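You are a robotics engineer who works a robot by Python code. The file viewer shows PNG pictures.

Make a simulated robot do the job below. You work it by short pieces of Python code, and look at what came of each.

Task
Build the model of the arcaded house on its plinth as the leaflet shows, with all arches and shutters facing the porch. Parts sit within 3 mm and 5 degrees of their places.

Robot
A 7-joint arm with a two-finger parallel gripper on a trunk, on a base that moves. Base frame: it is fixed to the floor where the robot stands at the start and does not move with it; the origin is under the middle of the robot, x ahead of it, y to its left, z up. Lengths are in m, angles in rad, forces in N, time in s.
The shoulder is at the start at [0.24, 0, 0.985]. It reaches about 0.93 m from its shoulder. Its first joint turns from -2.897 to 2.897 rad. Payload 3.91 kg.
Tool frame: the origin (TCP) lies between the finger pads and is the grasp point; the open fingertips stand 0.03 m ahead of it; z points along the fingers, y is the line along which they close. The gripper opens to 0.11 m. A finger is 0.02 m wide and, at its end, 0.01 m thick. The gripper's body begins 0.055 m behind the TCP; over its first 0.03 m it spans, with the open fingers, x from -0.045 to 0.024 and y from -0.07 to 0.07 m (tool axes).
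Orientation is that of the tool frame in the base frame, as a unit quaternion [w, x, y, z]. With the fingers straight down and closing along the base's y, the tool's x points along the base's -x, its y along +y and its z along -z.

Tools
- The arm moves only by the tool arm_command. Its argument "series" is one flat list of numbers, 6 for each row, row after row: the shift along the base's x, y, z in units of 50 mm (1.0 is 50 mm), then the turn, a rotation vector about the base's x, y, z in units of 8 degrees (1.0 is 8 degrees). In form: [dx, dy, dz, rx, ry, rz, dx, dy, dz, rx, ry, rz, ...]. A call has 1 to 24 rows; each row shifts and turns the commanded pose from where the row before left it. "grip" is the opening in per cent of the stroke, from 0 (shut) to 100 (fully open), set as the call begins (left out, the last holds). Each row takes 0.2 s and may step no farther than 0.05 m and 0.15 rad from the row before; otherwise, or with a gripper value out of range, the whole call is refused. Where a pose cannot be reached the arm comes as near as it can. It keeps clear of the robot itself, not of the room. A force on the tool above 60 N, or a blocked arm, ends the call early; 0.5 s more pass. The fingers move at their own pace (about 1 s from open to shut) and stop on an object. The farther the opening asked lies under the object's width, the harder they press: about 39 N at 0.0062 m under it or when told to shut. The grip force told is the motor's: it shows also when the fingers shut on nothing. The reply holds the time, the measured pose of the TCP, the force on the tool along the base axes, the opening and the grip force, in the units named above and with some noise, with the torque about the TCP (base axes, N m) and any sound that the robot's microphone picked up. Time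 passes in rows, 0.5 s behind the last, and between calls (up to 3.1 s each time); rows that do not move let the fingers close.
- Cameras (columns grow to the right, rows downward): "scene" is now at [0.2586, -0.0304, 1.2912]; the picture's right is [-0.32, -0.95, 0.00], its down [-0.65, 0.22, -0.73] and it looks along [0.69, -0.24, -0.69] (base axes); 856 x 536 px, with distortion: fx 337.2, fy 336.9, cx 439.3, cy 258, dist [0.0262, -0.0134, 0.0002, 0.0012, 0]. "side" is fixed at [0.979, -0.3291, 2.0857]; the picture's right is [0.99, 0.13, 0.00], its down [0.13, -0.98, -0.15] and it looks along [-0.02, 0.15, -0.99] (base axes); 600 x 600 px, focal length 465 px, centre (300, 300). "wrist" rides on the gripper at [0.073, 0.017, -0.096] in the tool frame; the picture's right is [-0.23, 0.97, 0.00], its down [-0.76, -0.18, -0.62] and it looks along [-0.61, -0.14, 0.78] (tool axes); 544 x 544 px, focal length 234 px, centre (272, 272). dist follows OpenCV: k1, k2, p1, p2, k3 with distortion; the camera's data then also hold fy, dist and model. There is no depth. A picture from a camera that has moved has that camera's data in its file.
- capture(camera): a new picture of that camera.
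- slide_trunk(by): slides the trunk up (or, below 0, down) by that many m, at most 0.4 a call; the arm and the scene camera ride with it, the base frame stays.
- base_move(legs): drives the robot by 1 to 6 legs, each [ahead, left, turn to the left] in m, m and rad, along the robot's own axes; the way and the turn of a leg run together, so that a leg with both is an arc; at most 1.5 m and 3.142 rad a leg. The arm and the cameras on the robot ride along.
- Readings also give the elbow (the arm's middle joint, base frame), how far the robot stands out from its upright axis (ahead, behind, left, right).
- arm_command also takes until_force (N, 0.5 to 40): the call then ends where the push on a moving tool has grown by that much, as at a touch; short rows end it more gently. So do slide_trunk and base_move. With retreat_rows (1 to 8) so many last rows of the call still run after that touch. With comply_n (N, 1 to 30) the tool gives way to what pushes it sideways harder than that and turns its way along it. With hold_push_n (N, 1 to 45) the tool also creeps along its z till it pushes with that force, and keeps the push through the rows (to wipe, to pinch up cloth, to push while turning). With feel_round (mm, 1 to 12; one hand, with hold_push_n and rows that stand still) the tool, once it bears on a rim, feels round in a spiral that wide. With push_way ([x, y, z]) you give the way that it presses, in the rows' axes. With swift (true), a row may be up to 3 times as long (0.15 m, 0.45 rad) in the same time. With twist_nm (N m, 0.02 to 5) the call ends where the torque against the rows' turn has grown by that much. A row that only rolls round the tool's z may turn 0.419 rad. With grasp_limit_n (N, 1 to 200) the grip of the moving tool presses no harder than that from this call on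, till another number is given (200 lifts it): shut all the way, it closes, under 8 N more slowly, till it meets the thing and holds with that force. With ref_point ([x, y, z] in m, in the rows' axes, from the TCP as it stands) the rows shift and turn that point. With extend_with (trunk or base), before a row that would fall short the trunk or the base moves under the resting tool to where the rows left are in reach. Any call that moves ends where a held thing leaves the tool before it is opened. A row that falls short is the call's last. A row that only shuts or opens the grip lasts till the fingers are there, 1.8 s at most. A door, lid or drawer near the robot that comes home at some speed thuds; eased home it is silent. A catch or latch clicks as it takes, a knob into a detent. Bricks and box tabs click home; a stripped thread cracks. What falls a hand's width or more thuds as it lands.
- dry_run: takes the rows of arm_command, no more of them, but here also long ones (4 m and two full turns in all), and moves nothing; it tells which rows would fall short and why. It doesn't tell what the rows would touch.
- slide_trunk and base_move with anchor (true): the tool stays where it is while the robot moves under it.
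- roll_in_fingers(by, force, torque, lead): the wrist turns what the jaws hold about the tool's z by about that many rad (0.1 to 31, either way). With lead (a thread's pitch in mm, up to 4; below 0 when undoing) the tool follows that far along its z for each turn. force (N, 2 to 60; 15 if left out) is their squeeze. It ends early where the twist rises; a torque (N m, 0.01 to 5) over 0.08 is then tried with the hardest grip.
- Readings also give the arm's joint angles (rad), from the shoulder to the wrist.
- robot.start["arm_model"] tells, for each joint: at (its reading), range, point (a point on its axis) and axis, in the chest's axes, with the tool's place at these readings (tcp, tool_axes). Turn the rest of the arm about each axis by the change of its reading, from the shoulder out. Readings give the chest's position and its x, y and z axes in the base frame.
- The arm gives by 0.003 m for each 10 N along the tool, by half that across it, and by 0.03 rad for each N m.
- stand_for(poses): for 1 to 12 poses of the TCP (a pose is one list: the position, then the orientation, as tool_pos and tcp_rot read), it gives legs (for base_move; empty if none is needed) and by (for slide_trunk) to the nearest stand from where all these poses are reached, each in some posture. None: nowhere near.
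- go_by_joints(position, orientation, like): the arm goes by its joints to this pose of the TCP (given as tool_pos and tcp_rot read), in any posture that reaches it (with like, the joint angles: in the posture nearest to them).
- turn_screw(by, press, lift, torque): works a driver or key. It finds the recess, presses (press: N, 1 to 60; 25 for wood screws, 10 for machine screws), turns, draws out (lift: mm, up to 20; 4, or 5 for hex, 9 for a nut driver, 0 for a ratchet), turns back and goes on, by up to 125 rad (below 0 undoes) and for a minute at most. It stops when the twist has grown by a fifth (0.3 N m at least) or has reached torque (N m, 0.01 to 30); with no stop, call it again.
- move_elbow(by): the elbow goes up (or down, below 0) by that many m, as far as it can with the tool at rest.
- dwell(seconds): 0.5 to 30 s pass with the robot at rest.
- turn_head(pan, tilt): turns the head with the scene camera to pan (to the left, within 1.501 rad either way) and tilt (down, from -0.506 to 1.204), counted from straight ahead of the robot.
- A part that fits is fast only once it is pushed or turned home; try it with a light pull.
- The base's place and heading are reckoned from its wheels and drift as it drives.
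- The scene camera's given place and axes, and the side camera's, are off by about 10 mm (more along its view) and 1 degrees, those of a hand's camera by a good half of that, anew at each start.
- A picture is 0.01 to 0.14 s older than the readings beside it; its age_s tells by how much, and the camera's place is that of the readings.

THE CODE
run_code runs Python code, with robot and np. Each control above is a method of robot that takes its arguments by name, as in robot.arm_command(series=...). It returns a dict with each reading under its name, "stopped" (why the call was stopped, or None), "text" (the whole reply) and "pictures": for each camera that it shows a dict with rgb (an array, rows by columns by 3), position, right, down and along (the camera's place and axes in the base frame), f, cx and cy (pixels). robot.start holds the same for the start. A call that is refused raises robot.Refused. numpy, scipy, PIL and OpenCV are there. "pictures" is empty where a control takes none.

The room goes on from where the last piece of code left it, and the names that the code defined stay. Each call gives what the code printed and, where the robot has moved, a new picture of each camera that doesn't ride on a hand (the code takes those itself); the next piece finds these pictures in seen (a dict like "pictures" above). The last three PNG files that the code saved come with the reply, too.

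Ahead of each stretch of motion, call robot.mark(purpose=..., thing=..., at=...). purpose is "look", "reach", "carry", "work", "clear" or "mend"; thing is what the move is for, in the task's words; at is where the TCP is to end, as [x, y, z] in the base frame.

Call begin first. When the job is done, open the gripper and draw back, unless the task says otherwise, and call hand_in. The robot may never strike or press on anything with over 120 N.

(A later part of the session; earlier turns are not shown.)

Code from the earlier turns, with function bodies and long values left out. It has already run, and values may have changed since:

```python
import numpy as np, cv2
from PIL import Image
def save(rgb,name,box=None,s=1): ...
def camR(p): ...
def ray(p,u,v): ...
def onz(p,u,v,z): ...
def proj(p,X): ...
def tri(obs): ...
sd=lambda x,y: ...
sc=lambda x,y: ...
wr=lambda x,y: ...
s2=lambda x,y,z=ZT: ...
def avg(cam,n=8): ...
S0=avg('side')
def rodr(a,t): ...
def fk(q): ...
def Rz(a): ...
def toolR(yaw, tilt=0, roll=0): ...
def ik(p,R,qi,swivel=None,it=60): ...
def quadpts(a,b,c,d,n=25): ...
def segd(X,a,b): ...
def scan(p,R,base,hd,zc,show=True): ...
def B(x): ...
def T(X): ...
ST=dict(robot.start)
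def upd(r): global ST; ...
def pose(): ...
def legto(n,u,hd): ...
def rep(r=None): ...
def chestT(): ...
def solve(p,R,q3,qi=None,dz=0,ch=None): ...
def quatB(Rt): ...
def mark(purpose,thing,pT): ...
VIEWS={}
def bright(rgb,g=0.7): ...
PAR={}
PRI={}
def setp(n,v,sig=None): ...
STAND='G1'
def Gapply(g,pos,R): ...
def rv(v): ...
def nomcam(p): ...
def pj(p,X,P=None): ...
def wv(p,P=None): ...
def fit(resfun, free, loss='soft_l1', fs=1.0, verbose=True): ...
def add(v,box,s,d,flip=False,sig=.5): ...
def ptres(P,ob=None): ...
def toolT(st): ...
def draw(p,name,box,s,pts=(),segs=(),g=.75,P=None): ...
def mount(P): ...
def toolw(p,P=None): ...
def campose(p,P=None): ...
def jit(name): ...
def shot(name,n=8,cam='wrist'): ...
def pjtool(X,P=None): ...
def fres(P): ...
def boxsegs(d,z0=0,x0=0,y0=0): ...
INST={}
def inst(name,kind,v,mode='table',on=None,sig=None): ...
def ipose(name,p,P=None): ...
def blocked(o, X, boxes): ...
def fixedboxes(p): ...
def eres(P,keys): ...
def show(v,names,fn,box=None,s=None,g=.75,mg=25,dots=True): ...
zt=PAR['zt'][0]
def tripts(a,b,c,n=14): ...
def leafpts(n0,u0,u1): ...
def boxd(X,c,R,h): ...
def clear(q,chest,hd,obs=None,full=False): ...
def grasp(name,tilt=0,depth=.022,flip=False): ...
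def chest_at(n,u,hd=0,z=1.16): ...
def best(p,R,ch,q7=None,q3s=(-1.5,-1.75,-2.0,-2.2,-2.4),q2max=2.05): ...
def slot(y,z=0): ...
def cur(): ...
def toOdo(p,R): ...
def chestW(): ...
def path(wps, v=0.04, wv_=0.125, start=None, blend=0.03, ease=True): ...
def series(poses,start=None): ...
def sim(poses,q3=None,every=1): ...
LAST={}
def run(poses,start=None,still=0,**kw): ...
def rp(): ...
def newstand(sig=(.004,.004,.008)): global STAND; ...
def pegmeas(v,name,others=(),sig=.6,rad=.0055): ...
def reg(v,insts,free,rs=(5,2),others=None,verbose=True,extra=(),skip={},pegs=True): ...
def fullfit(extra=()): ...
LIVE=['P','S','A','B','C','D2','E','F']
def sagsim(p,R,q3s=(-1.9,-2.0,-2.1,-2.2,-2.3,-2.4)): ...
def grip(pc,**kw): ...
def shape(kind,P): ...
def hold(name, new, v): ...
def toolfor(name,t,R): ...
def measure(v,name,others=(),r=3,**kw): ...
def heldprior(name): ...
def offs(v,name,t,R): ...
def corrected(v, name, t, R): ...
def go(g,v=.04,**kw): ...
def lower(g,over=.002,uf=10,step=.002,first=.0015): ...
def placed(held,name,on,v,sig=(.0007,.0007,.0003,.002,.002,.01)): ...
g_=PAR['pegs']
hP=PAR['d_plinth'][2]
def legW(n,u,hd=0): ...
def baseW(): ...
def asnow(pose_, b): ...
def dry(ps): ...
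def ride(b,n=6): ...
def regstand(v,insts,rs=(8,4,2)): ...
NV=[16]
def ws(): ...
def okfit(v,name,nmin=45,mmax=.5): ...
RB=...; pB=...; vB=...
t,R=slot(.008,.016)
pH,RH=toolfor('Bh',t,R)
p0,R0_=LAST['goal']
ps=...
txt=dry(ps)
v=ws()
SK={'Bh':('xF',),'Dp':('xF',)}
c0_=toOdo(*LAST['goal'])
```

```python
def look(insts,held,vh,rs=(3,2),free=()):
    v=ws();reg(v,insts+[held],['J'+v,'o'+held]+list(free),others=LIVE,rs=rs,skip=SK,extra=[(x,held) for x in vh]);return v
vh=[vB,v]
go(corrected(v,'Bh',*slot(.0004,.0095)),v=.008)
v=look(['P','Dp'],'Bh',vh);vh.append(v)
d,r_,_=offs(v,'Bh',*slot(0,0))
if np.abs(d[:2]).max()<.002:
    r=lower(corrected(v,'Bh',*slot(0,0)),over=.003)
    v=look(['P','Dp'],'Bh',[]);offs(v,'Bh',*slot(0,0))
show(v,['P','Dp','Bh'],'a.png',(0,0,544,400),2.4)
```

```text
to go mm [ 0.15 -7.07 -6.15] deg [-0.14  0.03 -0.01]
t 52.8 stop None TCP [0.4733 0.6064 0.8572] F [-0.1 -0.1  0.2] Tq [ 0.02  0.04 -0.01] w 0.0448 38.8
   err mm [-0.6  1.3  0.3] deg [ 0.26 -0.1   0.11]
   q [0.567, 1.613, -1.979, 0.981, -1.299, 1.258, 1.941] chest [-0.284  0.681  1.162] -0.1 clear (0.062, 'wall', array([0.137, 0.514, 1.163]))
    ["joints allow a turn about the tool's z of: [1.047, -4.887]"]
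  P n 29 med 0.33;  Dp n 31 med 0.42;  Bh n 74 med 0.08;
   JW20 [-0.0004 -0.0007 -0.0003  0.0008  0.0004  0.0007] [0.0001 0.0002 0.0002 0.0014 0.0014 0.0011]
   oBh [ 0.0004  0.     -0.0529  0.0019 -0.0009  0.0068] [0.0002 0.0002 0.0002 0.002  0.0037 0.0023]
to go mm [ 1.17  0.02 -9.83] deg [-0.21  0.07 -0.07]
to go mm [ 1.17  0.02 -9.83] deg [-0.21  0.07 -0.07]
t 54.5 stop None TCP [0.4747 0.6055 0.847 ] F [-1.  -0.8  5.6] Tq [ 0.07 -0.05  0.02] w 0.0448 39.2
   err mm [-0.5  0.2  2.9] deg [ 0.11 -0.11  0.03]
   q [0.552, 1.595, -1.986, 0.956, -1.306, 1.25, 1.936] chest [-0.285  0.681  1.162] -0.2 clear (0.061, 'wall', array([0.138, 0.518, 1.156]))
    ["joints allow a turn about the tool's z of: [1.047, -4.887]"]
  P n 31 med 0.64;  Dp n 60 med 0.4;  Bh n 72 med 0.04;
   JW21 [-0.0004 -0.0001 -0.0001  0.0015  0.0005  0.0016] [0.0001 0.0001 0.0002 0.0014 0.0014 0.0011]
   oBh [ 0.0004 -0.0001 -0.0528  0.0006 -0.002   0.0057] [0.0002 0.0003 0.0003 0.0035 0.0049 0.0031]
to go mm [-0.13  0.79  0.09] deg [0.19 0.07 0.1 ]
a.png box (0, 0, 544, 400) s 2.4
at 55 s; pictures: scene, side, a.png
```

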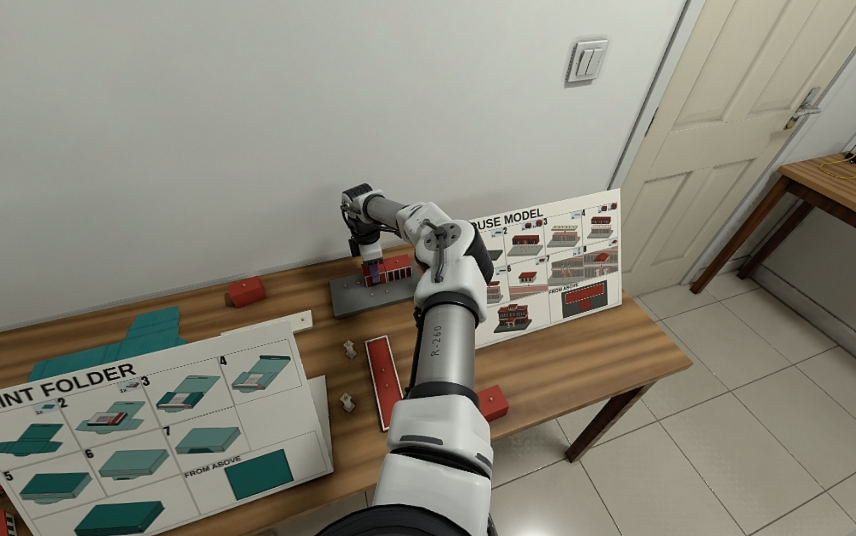

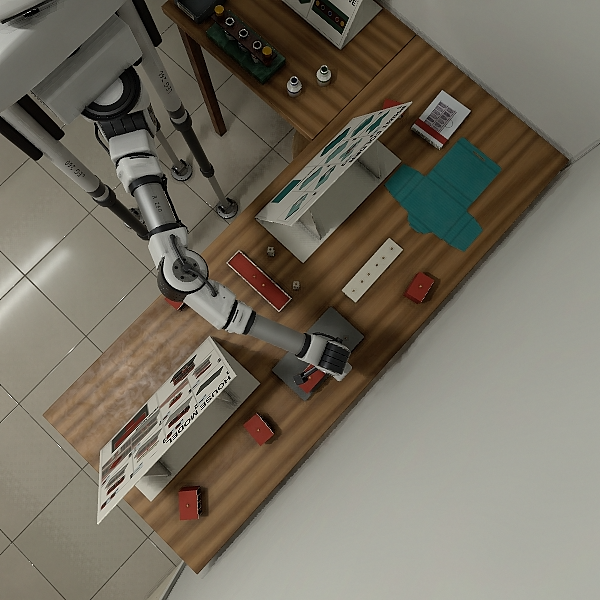

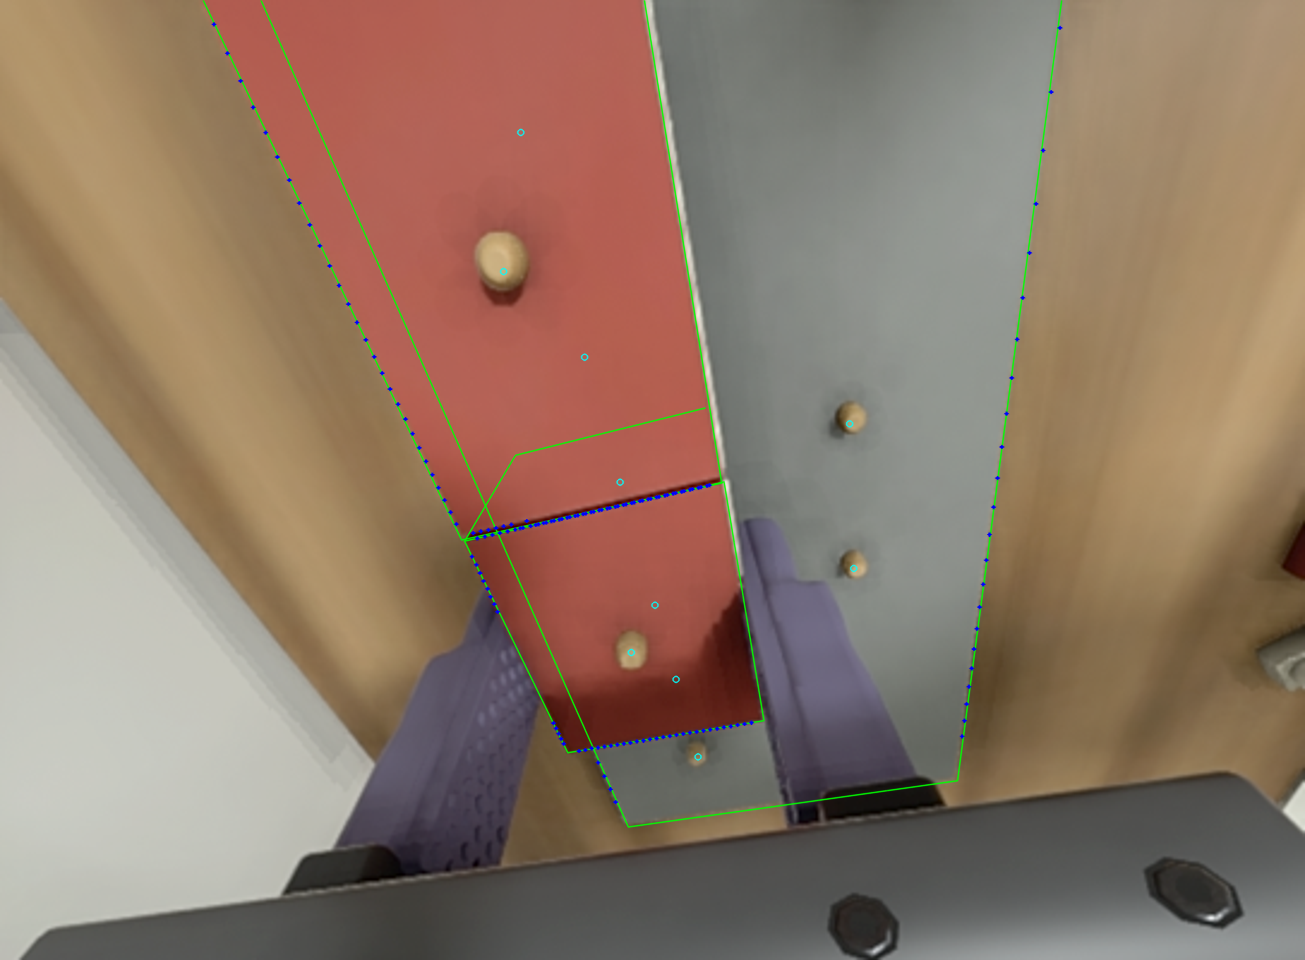

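```python
def release(thing,pc=62,up=.07,press=.002):
    c=LAST['goal']
    if press: mark('work',thing,c[0]);run([(c[0]-[0,0,press],c[1])],start=c)
    c=LAST['goal'];p,R=cur();mark('clear',thing,p+[0,0,up])
    run([(np.r_[c[0][:2],p[2]+.0005],c[1])],start=c,grip=pc,still=1)
    c=LAST['goal']
    if up: go((c[0]+[0,0,up],c[1]),v=.04)
release('the door block',up=.06)
placed('Bh','Bp','P',[g_[2],0,hP,0,0,0]);SK['Bp']=('xF',)
v=ws();reg(v,['P','Dp','Bp'],['J'+v,'oDp','oBp'],others=LIVE,rs=(3,1.2),skip=SK)
show(v,['P','Dp','Bp'],'a.png',(0,0,544,400),2.4)
im=[np.array(Image.fromarray(VIEWS[k]['rgb']).crop(b).resize((640,640),Image.BICUBIC)) for k,b in(('C2',(445,40,525,120)),('C20',(545,20,625,100)))]
Image.fromarray(np.hstack(im)).save('b.png')
im=[np.array(Image.fromarray(bright(VIEWS[k]['rgb'])).crop(b).resize((640,640),Image.BICUBIC)) for k,b in(('S0',(520,120,600,200)),('S0',(150,520,230,600)))]
Image.fromarray(np.hstack(im)).save('c.png')
```

```text
t 54.9 stop None TCP [0.4747 0.6054 0.847 ] F [-1.7 -0.5  8.8] Tq [ 0.14 -0.01  0.05] w 0.0448 38.7
   err mm [-0.5  0.1  4.9] deg [ 0.11 -0.11  0.03]
   q [0.552, 1.593, -1.986, 0.955, -1.306, 1.25, 1.934] chest [-0.285  0.681  1.162] -0.1 clear (0.061, 'wall', array([0.138, 0.519, 1.155]))
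    ["joints allow a turn about the tool's z of: [1.047, -4.887]"]
t 55.9 stop None TCP [0.4749 0.6057 0.8469] F [-0.6  0.5 -0.1] Tq [-0.01 -0.02  0.03] w 0.0679 0.0
   err mm [-0.3  0.5 -0.6] deg [-0.24 -0.05  0.28]
   q [0.55, 1.599, -1.99, 0.958, -1.307, 1.253, 1.939] chest [-0.284  0.68   1.162] -0.1 clear (0.06, 'wall', array([0.14 , 0.519, 1.158]))
    ["joints allow a turn about the tool's z of: [1.047, -4.887]"]
t 57.3 stop None TCP [0.4754 0.6058 0.9067] F [-0.7  0.1 -0.1] Tq [ 0.01  0.02 -0.01] w 0.0679 0.0
   err mm [ 0.3  0.5 -0.8] deg [-0.24 -0.05  0.28]
   q [0.576, 1.689, -1.95, 1.007, -1.271, 1.325, 1.95] chest [-0.284  0.68   1.162] -0.1 clear (0.06, 'wall', array([0.135, 0.511, 1.191]))
    ["joints allow a turn about the tool's z of: [1.047, -4.887]"]
  P n 53 med 0.18;  Dp n 74 med 0.07;  Bp n 71 med 0.07;
   JW22 [-0.0009  0.0003  0.0005  0.0006  0.0018 -0.    ] [0.0002 0.0002 0.0002 0.0012 0.0013 0.0012]
   oDp [ 0.0272 -0.0636  0.016   0.0002  0.     -0.001 ] [0.0002 0.0002 0.0002 0.002  0.002  0.0033]
   oBp [ 0.0272  0.0005  0.0161 -0.0002 -0.0001  0.0038] [0.0002 0.0002 0.0003 0.0019 0.002  0.0044]
a.png box (0, 0, 544, 400) s 2.4
at 57 s; pictures: scene, side, a.png, b.png, c.png
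```

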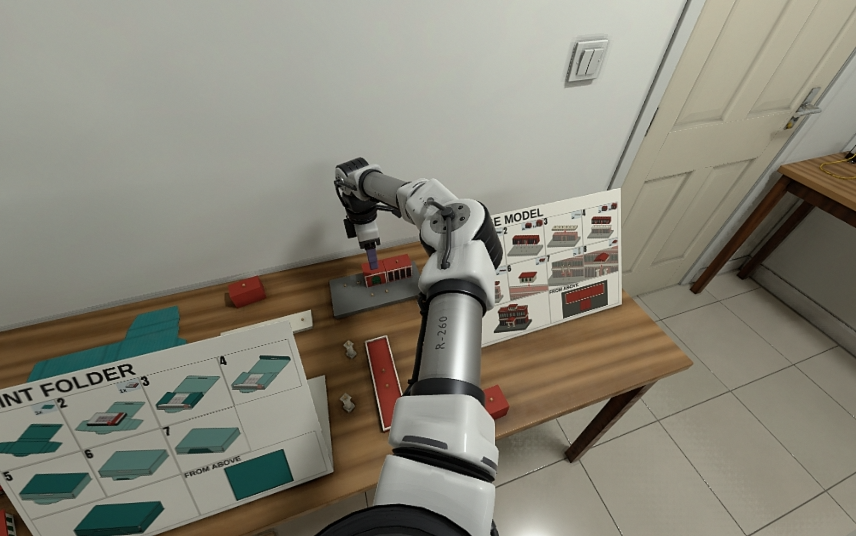

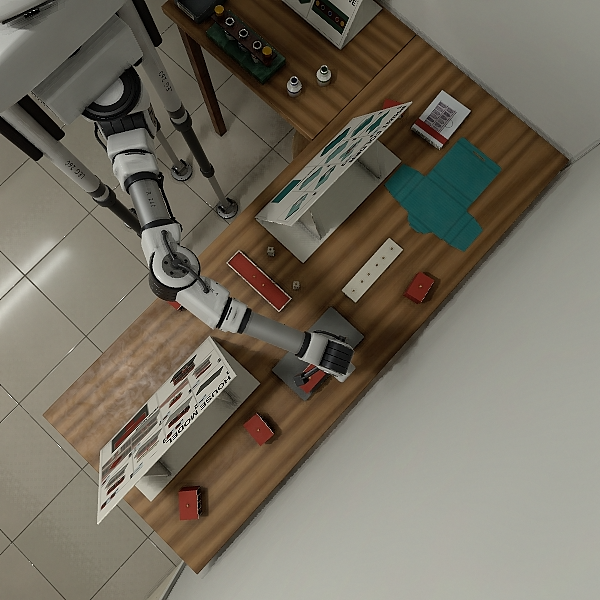

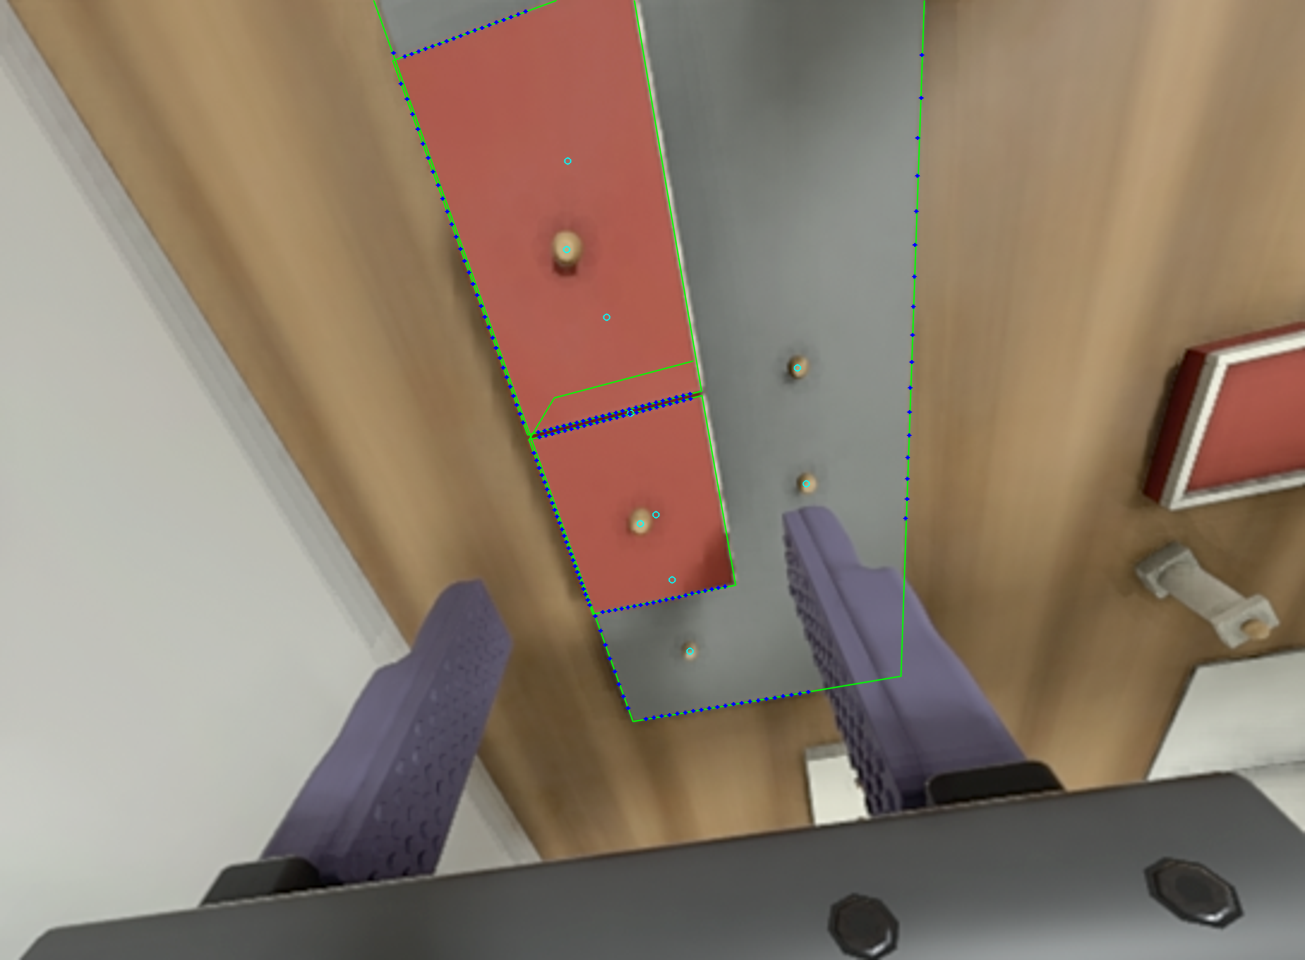

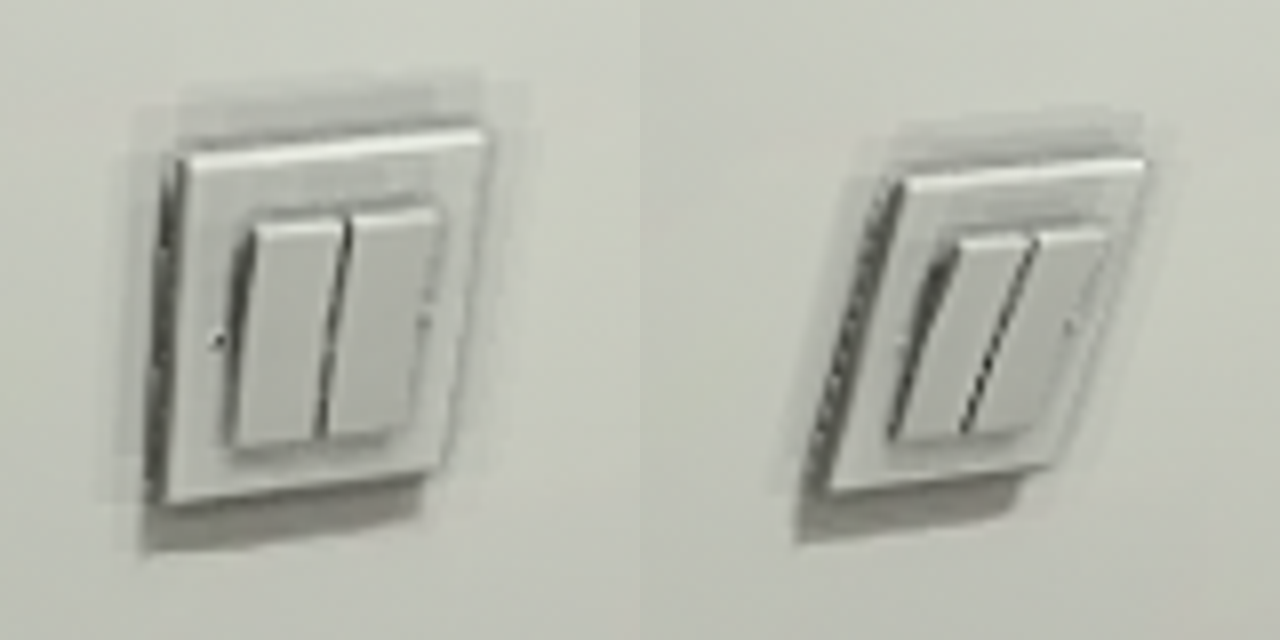

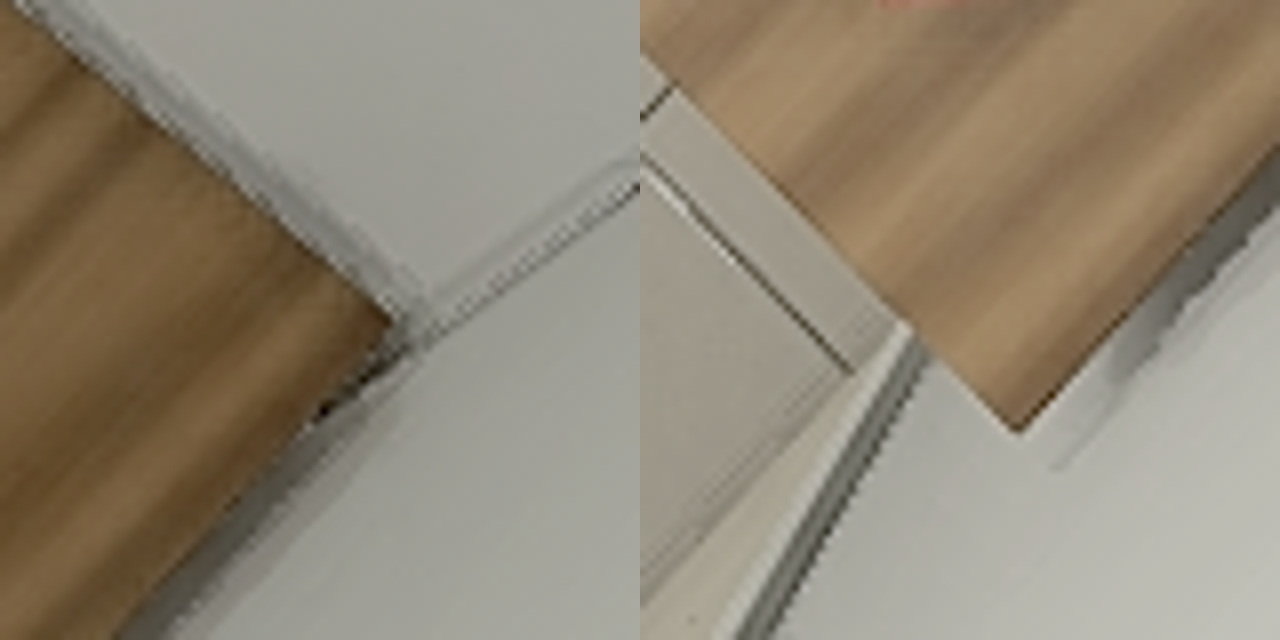

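```python
c2=wv(VIEWS['C2']);c20=wv(VIEWS['C20']);s0=wv(S0)
for a,b in(((188,167),(908,190)),((488,140),(1146,168)),((166,502),(831,492)),((438,471),(1053,466))):
    print(tri([(c2,445+a[0]/8,40+a[1]/8),(c20,545+(b[0]-640)/8,20+b[1]/8)]))
print('table corners',onz(s0,520+393/8,120+320/8,zt),onz(s0,150+(1017-640)/8,520+435/8,zt))
w22=wv(VIEWS['W22']);print('edge',onz(w22,14/2.4,0,zt),onz(w22,541/2.4,861/2.4,zt))
# the room's corner line: vertical through two image points
for z in(0.,.3,.6,.78,1.0): print(z,onz(s0,520+322/8,120+410/8,z),onz(s0,520+640/8,120+188/8,z))
```

```text
(array([0.5988, 0.0369, 1.2855]), [0.0008, 0.0008])
(array([ 0.5997, -0.0481,  1.2851]), [0.0006, 0.0006])
(array([0.5972, 0.0375, 1.2047]), [0.001, 0.001])
(array([ 0.5951, -0.0439,  1.2049]), [0.0008, 0.0008])
table corners [0.6114 1.522  0.7779] [ 0.6017 -0.028   0.7779]
edge [0.6021 0.4597 0.7779] [0.6073 0.849  0.7779]
0.0 [0.7201 2.0368 0.    ] [0.7729 2.2729 0.    ]
0.3 [0.6791 1.8209 0.3   ] [0.7243 2.0228 0.3   ]
0.6 [0.6381 1.605  0.6   ] [0.6756 1.7727 0.6   ]
0.78 [0.6135 1.4754 0.78  ] [0.6464 1.6226 0.78  ]
1.0 [0.5834 1.3171 1.    ] [0.6107 1.4392 1.    ]
at 57 s; pictures: none, as the robot has not moved
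```

```python
_clear=clear
def clear(q,chest,hd,obs=None,full=False):
    c=_clear(q,chest,hd,obs,True);t,R,pts,axs=fk(q);t=Rz(hd)@t+chest;R=Rz(hd)@R;wr_=Rz(hd)@pts[5]+chest
    c['wall']=round(float(.610+.008*t[1]-max((t+R@[.102,.017,-.11])[0],wr_[0]+.057,*[(t+R@[x,y,-.07])[0] for x,y in((.024,.07),(.024,-.07),(-.024,.07),(-.024,-.07),(-.055,.03),(-.055,-.03))])),3)
    if full: return c
    k=min(c,key=c.get);return c[k],k,(Rz(hd)@pts[3]+chest).round(3)
pF,RF=grasp('F',0)
mark('reach','the second arcade wing',pF)
r=upd(robot.base_move(legs=[legW(-.295,.69)],anchor=True));newstand();LAST['goal']=cur();rp()
v=ws();regstand(v,['P','Dp','Bp'])
hF=pF+[-.012,0,.05]
ps=path([(np.array([.50,.85,.915]),RF),(hF,RF)],v=.045,start=LAST['goal'])
sim(ps);sagsim(pF,RF,q3s=(-1.6,-1.8,-2.0));print(dry(ps))
```

```text
t 60.5 stop None TCP [0.4755 0.6048 0.9068] F [ 0.3 -0.1 -0.1] Tq [-0.01 -0.02  0.02] w 0.0679 0.0
   err mm [0. 0. 0.] deg [0. 0. 0.]
   q [0.908, 1.836, -1.96, 1.648, -1.325, 1.182, 2.218] chest [-0.156  0.69   1.161] 0.2 clear (0.068, 'wall', array([0.187, 0.434, 1.242]))
  P n 51 med 0.15;  Dp n 103 med 0.4;  Bp n 97 med 0.16;
   G5 [ 0.0007 -0.0072 -0.0138] [0.0004 0.0004 0.0019]
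   JW23 [0.     0.     0.0001 0.0004 0.0012 0.    ] [0.0004 0.0004 0.0001 0.0011 0.0013 0.0015]
0 [0.478 0.62  0.907] [ 0.89  1.84 -1.96  1.65 -1.33  1.18  2.24]  (0.066, 'wall', array([0.194, 0.44 , 1.242]))
1 [0.482 0.659 0.909] [ 0.82  1.83 -1.95  1.65 -1.33  1.19  2.28]  (0.062, 'wall', array([0.211, 0.458, 1.242]))
2 [0.486 0.703 0.91 ] [ 0.73  1.83 -1.94  1.64 -1.33  1.2   2.32]  (0.058, 'wall', array([0.231, 0.482, 1.24 ]))
3 [0.49  0.748 0.912] [ 0.64  1.82 -1.94  1.61 -1.32  1.21  2.35]  (0.053, 'wall', array([0.249, 0.508, 1.237]))
4 [0.495 0.792 0.913] [ 0.54  1.81 -1.93  1.57 -1.32  1.23  2.38]  (0.049, 'wall', array([0.266, 0.537, 1.232]))
5 [0.499 0.837 0.913] [ 0.44  1.79 -1.93  1.5  -1.32  1.24  2.39]  (0.044, 'wall', array([0.281, 0.57 , 1.226]))
6 [0.507 0.878 0.902] [ 0.33  1.75 -1.93  1.41 -1.32  1.25  2.4 ]  (0.037, 'wall', array([0.294, 0.606, 1.213]))
7 [0.516 0.913 0.887] [ 0.23  1.71 -1.95  1.3  -1.33  1.25  2.4 ]  (0.028, 'wall', array([0.302, 0.641, 1.197]))
8 [0.52  0.926 0.881] [ 0.19  1.69 -1.95  1.25 -1.33  1.25  2.39]  (0.025, 'wall', array([0.304, 0.654, 1.19 ]))
-1.6 True [ 0.21  1.36 -1.6   1.14 -1.75  1.46  2.35] {'up': 0.059, 'el': 0.083, 'fore': 0.139, 'wrist': 0.217, 'neck': 0.281, 'body': 0.25, 'cam': 0.285, 'fing': 0.232, 'wall': 0.013}
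-1.8 True [ 0.19  1.49 -1.8   1.14 -1.55  1.33  2.36] {'up': 0.074, 'el': 0.098, 'fore': 0.149, 'wrist': 0.219, 'neck': 0.281, 'body': 0.25, 'cam': 0.285, 'fing': 0.232, 'wall': 0.013}
-2.0 True [ 0.15  1.61 -2.    1.14 -1.35  1.2   2.34] {'up': 0.087, 'el': 0.114, 'fore': 0.16, 'wrist': 0.221, 'neck': 0.281, 'body': 0.25, 'cam': 0.285, 'fing': 0.232, 'wall': 0.013}
every row is in reach
at 60 s; pictures: scene, side
```

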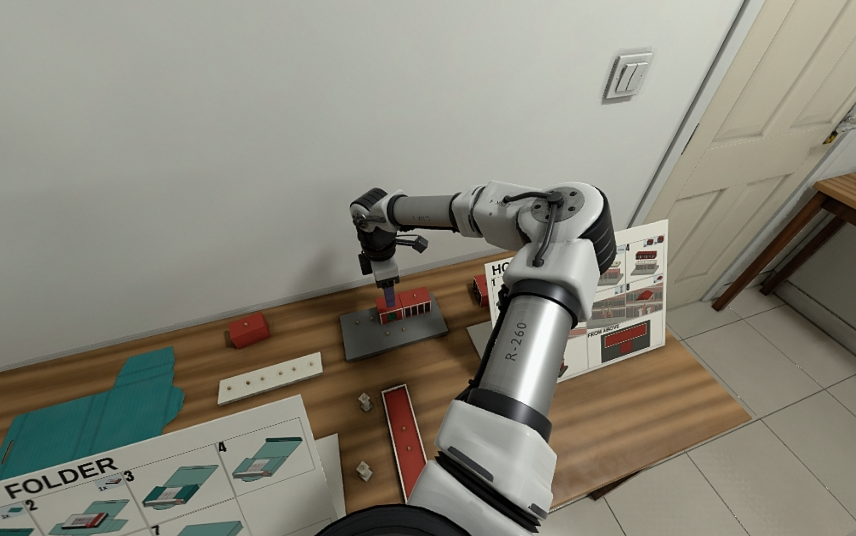

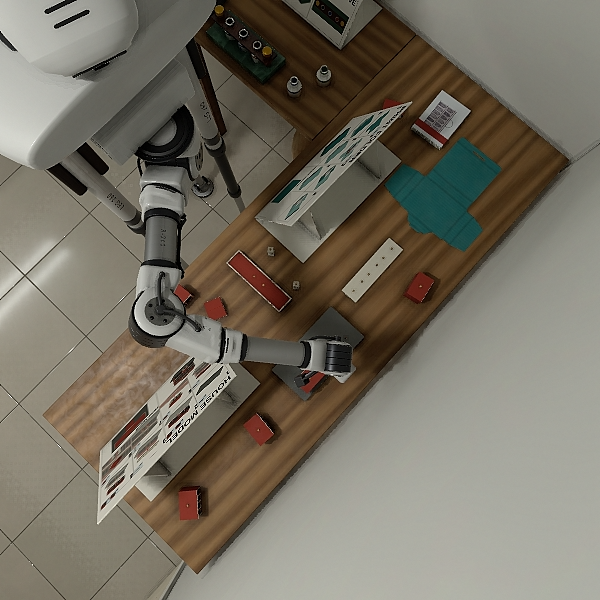

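```python
run(ps,start=LAST['goal'])
SK['F']=('xF',);SK['Fh']=('xF',);SK['Fp']=('xF',)
v=ws();reg(v,['F','S'],['oF','oS'],others=LIVE,rs=(8,4,2),skip=SK)
wq=wv(VIEWS[v])
show(v,['F','S'],'a.png',(0,0,544,400),2.4)
```

```text
t 62.6 stop None TCP [0.5219 0.9269 0.8817] F [-0.4  0.1  0.1] Tq [-0.    0.04  0.01] w 0.0679 0.0
   err mm [2.3 1.2 0.6] deg [ 0.    0.   -0.22]
   q [0.183, 1.693, -1.958, 1.234, -1.318, 1.251, 2.386] chest [-0.155  0.689  1.162] 0.2 clear (0.022, 'wall', array([0.304, 0.658, 1.193]))
    ["joints allow a turn about the tool's z of: [0.873, -5.411]"]
  F n 111 med 0.22;  S n 75 med 0.11;
   oF [0.5316 0.9267 3.3102] [0.0002 0.0001 0.0056]
   oS [0.4042 0.8827 0.0065] [0.0001 0.0002 0.0018]
a.png box (0, 0, 544, 400) s 2.4
at 63 s; pictures: scene, side, a.png
```

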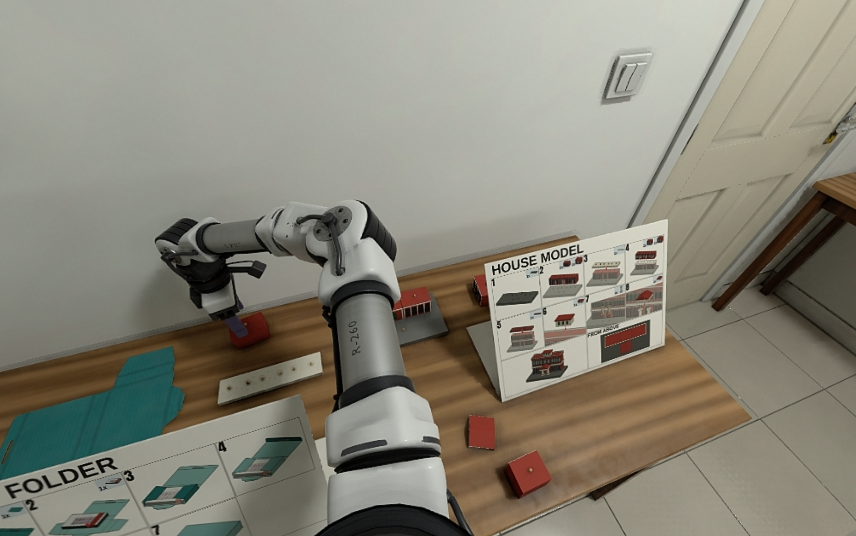

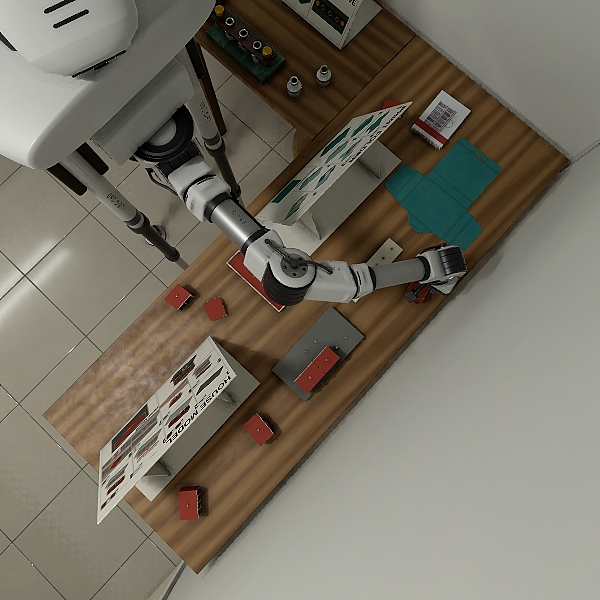

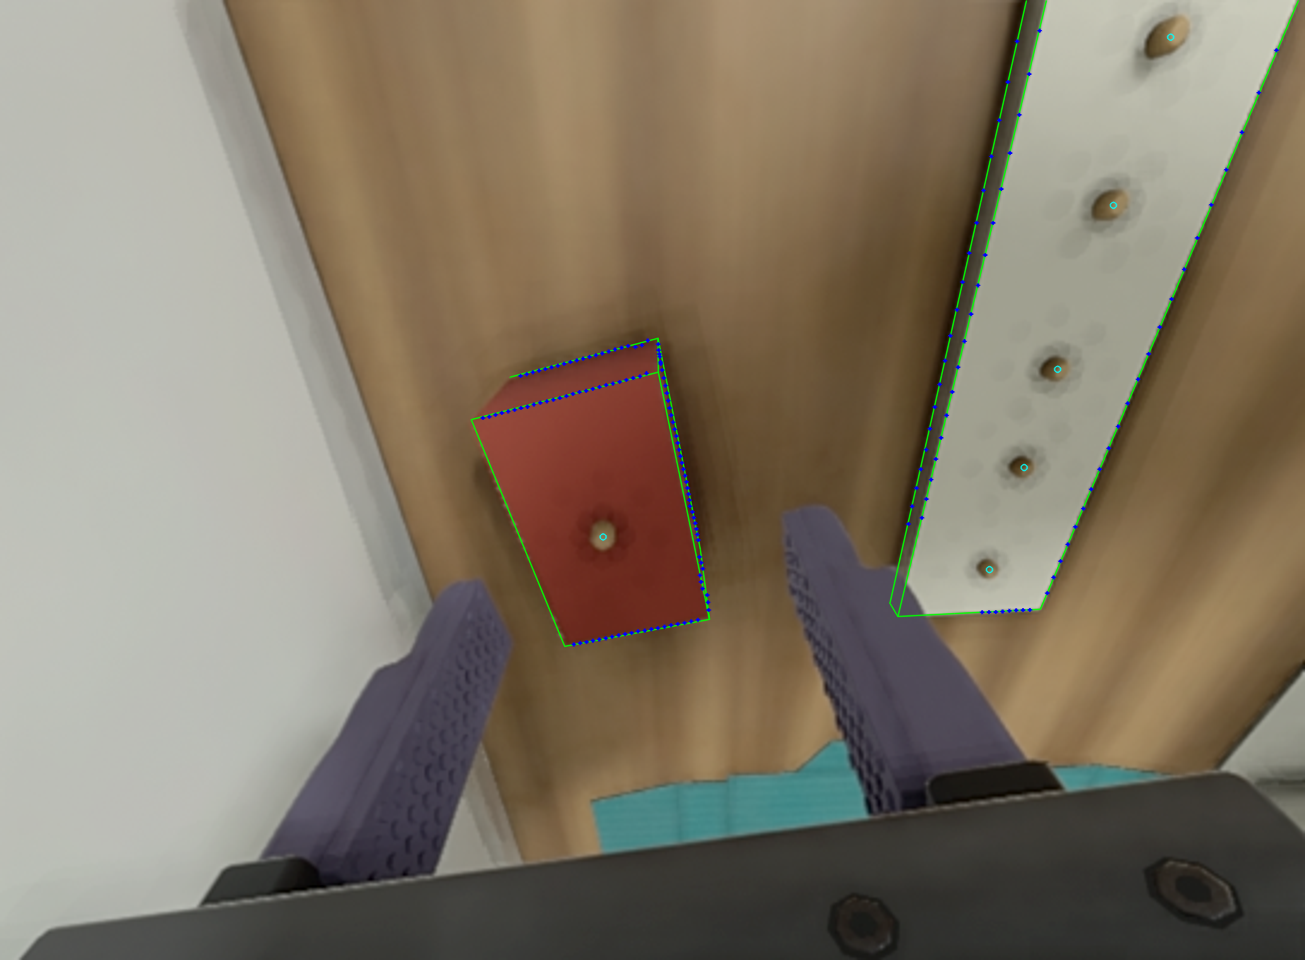

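```python
print('table edge',onz(wq,428/2.4,580/2.4,zt),onz(wq,225/2.4,0,zt))
def rebase():
    LAST['goal']=cur()
def pickup(name,new,g,off=(0,0,0),v=.035):
    rebase();go((g[0]+off,g[1]),v=v)
    if np.linalg.norm(ST['force'])>4: print('CONTACT');return None
    grip(0);vv=ws();hold(name,new,vv);heldprior(new)
    # the pads centre the part: start the fit from there
    Rg=INST[new]['GR'];y=Rg.T@[0,1,0];o=PAR['o'+new];cz=np.array([0,0,PAR['d_'+INST[new]['kind']][2]/2]);o[:3]-=y*(y@(o[:3]+cz));PRI['o'+new][0][:3]=o[:3]
    reg(vv,[new],['o'+new],others=LIVE,rs=(4,2),skip=SK);return vv
vF=pickup('F','Fh',grasp('F',0),off=(-.003,0,0))
if vF:
    show(vF,['Fh'],'a.png',mg=40)
    t,R=slot(.064+.008,.016);pH,RH=toolfor('Fh',t,R);p0,R0_=LAST['goal']
    ps=path([(p0+[-.01,0,.04],R0_),(np.array([.465,.90,.895]),toolR(np.radians(-50))),(np.array([.445,.83,.905]),toolR(np.radians(5))),(np.array([.465,.73,.90]),toolR(np.radians(75))),(pH+[0,.008,.015],RH),(pH,RH)],v=.045,start=LAST['goal'])
    ps=path([(p0+[-.01,0,.04],R0_),(np.array([.465,.90,.895]),toolR(np.radians(-50))),(np.array([.445,.83,.905]),toolR(np.radians(5))),(np.array([.465,.73,.90]),toolR(np.radians(75))),(pH+[0,.008,.015],RH),(pH,RH)],v=.045,wv_=.145,start=LAST['goal'])
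    sim(ps,q3=-1.8,every=2);print(len(ps),dry(ps))
```

```text
table edge [0.6068 0.9644 0.7779] [0.6067 0.8169 0.7779]
t 63.7 stop None TCP [0.5281 0.9273 0.8304] F [-0.1  0.4 -0.4] Tq [ 0.    0.   -0.01] w 0.0679 0.1
   err mm [-0.5  0.6 -0.7] deg [ 0.11 -0.04  0.3 ]
   q [0.154, 1.611, -1.998, 1.162, -1.354, 1.196, 2.36] chest [-0.155  0.689  1.162] 0.2 clear (0.016, 'wall', array([0.306, 0.668, 1.162]))
    ["joints allow a turn about the tool's z of: [0.698, -5.236]"]
t 64.9 stop None TCP [0.5278 0.9274 0.8308] F [-0.1 -0.7  0.3] Tq [0.01 0.03 0.02] w 0.0452 38.9
   err mm [-0.8  0.6 -0.3] deg [ 0.11 -0.04  0.3 ]
   q [0.154, 1.611, -1.998, 1.166, -1.354, 1.196, 2.361] chest [-0.155  0.689  1.162] 0.2 clear (0.018, 'wall', array([0.306, 0.668, 1.162]))
    ['mean force: [-0.11, 0.11, 0.26]', "joints allow a turn about the tool's z of: [0.698, -5.236]"]
pad prior [-0.      0.0011  0.0052]
  Fh n 90 med 0.07;
   oFh [-0.0004 -0.0006 -0.0538  0.0006  0.0014  0.005 ] [0.0002 0.0002 0.0002 0.0029 0.0045 0.0039]
a.png box (147, 117, 359, 360) s 4
0 [0.525 0.927 0.845] [ 0.2   1.51 -1.8   1.18 -1.54  1.34  2.39]  (0.019, 'wall', array([0.304, 0.653, 1.132]))
2 [0.501 0.918 0.879] [ 0.28  1.59 -1.8   1.35 -1.5   1.35  2.3 ]  (0.043, 'wall', array([0.301, 0.626, 1.16 ]))
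4 [0.473 0.903 0.892] [ 0.36  1.63 -1.8   1.51 -1.5   1.35  2.09]  (0.074, 'wall', array([0.295, 0.598, 1.174]))
6 [0.461 0.885 0.897] [ 0.42  1.65 -1.8   1.59 -1.5   1.34  1.82]  (0.086, 'wall', array([0.288, 0.577, 1.182]))
8 [0.455 0.864 0.9  ] [ 0.47  1.66 -1.8   1.64 -1.5   1.34  1.54]  (0.074, 'wall', array([0.281, 0.558, 1.186]))
10 [0.449 0.844 0.903] [ 0.53  1.67 -1.8   1.69 -1.49  1.33  1.25]  (0.068, 'wall', array([0.273, 0.539, 1.191]))
12 [0.447 0.822 0.905] [ 0.59  1.68 -1.8   1.73 -1.5   1.33  0.94]  (0.067, 'wall', array([0.264, 0.522, 1.193]))
14 [0.451 0.799 0.903] [ 0.63  1.68 -1.8   1.73 -1.5   1.33  0.62]  (0.066, 'wall', array([0.256, 0.507, 1.192]))
16 [0.456 0.776 0.902] [ 0.68  1.67 -1.8   1.73 -1.5   1.33  0.29]  (0.074, 'wall', array([0.247, 0.493, 1.191]))
18 [0.46  0.753 0.901] [ 0.72  1.67 -1.8   1.72 -1.5   1.33 -0.04]  (0.083, 'wall', array([0.238, 0.48 , 1.19 ]))
20 [0.466 0.727 0.898] [ 0.77  1.66 -1.8   1.71 -1.51  1.33 -0.38]  (0.076, 'wall', array([0.229, 0.467, 1.186]))
22 [0.475 0.685 0.873] [ 0.83  1.59 -1.8   1.67 -1.58  1.34 -0.71]  (0.056, 'el', array([0.214, 0.448, 1.16 ]))
23 [0.475 0.678 0.864] [ 0.84  1.56 -1.8   1.66 -1.6   1.34 -0.74]  (0.047, 'el', array([0.211, 0.445, 1.151]))
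24 every row is in reach
at 65 s; pictures: scene, side, a.png
```

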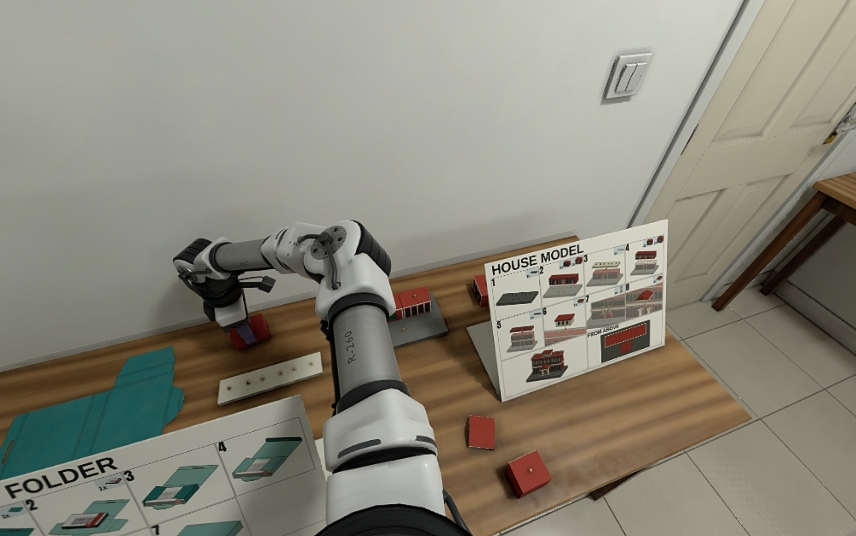

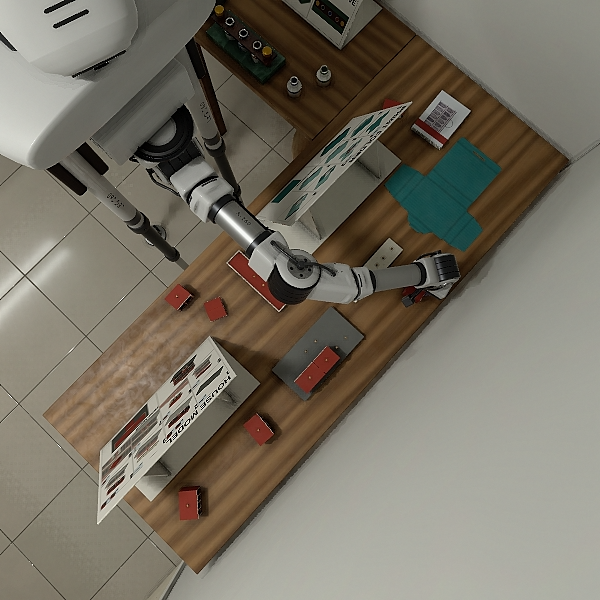

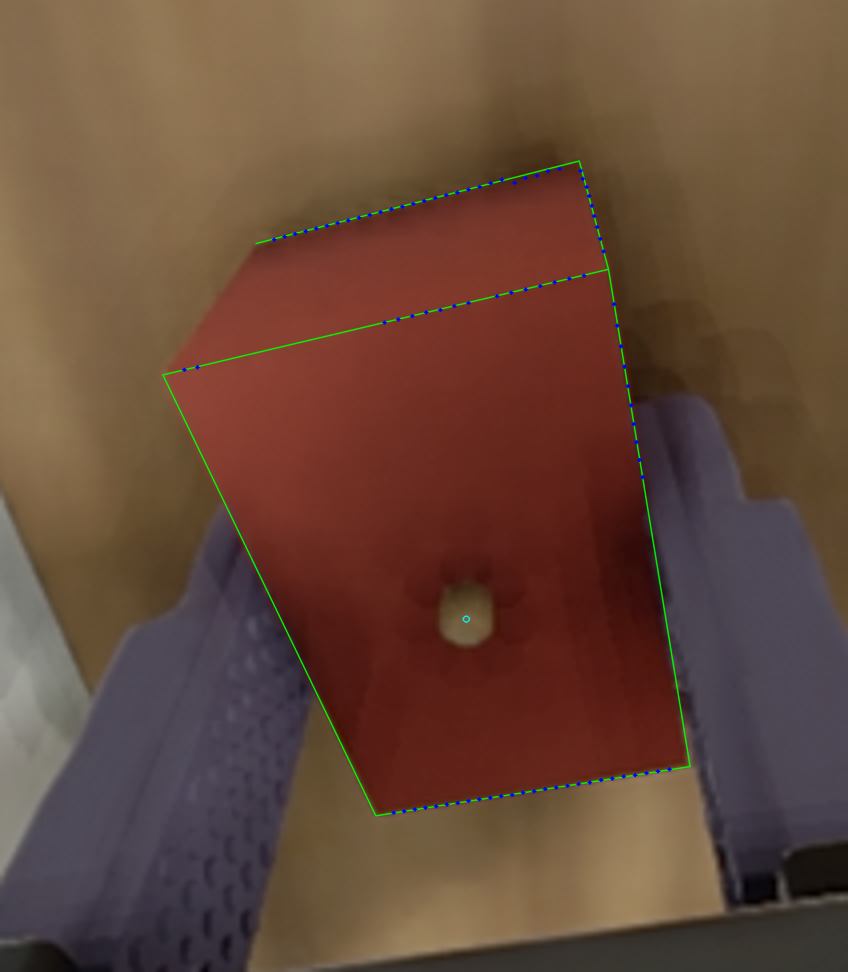

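```python
mark('carry','the second arcade wing',toolfor('Fh',*slot(.064,0))[0])
run(ps,start=LAST['goal'])
def lookstand(insts,held,vh,rs=(6,3,1.5)):
    v=ws();c0_=toOdo(*LAST['goal']);PRI[STAND]=(PAR[STAND].copy(),np.array([.003,.003,.006]))
    reg(v,insts+[held],[STAND,'J'+v,'o'+held],others=LIVE,rs=rs,skip=SK,extra=[(x,held) for x in vh]);LAST['goal']=Gapply(PAR[STAND],*c0_);return v
v=lookstand(['P','Dp','Bp'],'Fh',[vF]);vh=[vF,v]
offs(v,'Fh',*slot(.064,0));show(v,['P','Dp','Bp','Fh'],'a.png',(0,0,544,400),2.4)
save(bright(shot('C21',cam='scene')['rgb']),'b.png',(320,240,450,370),8)
```

```text
t 70.2 stop None TCP [0.474  0.6777 0.8653] F [-0.5 -0.6 -0.7] Tq [-0.01  0.01 -0.04] w 0.0452 39.3
   err mm [-1.3 -0.7  1.3] deg [0.14 0.27 0.16]
   q [0.815, 1.669, -1.897, 1.665, -1.499, 1.241, -0.742] chest [-0.155  0.689  1.162] 0.2 clear (0.068, 'el', array([0.217, 0.452, 1.186]))
    ["joints allow a turn about the tool's z of: [4.014, -2.269]"]
  P n 59 med 0.16;  Dp n 0 med None;  Bp n 0 med None;  Fh n 73 med 0.13;
   G5 [-0.     -0.0057 -0.0126] [0.0005 0.0004 0.0026]
   JW26 [-0.      0.     -0.0005 -0.0002 -0.0005  0.0001] [0.0004 0.0004 0.0003 0.0015 0.0015 0.0015]
   oFh [-0.0004 -0.0005 -0.0538  0.0007  0.0006  0.0056] [0.0002 0.0001 0.0002 0.0025 0.0039 0.0035]
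to go mm [  2.26  -9.08 -16.87] deg [-0.13 -0.2  -0.26]
a.png box (0, 0, 544, 400) s 2.4
at 70 s; pictures: scene, side, a.png, b.png
```

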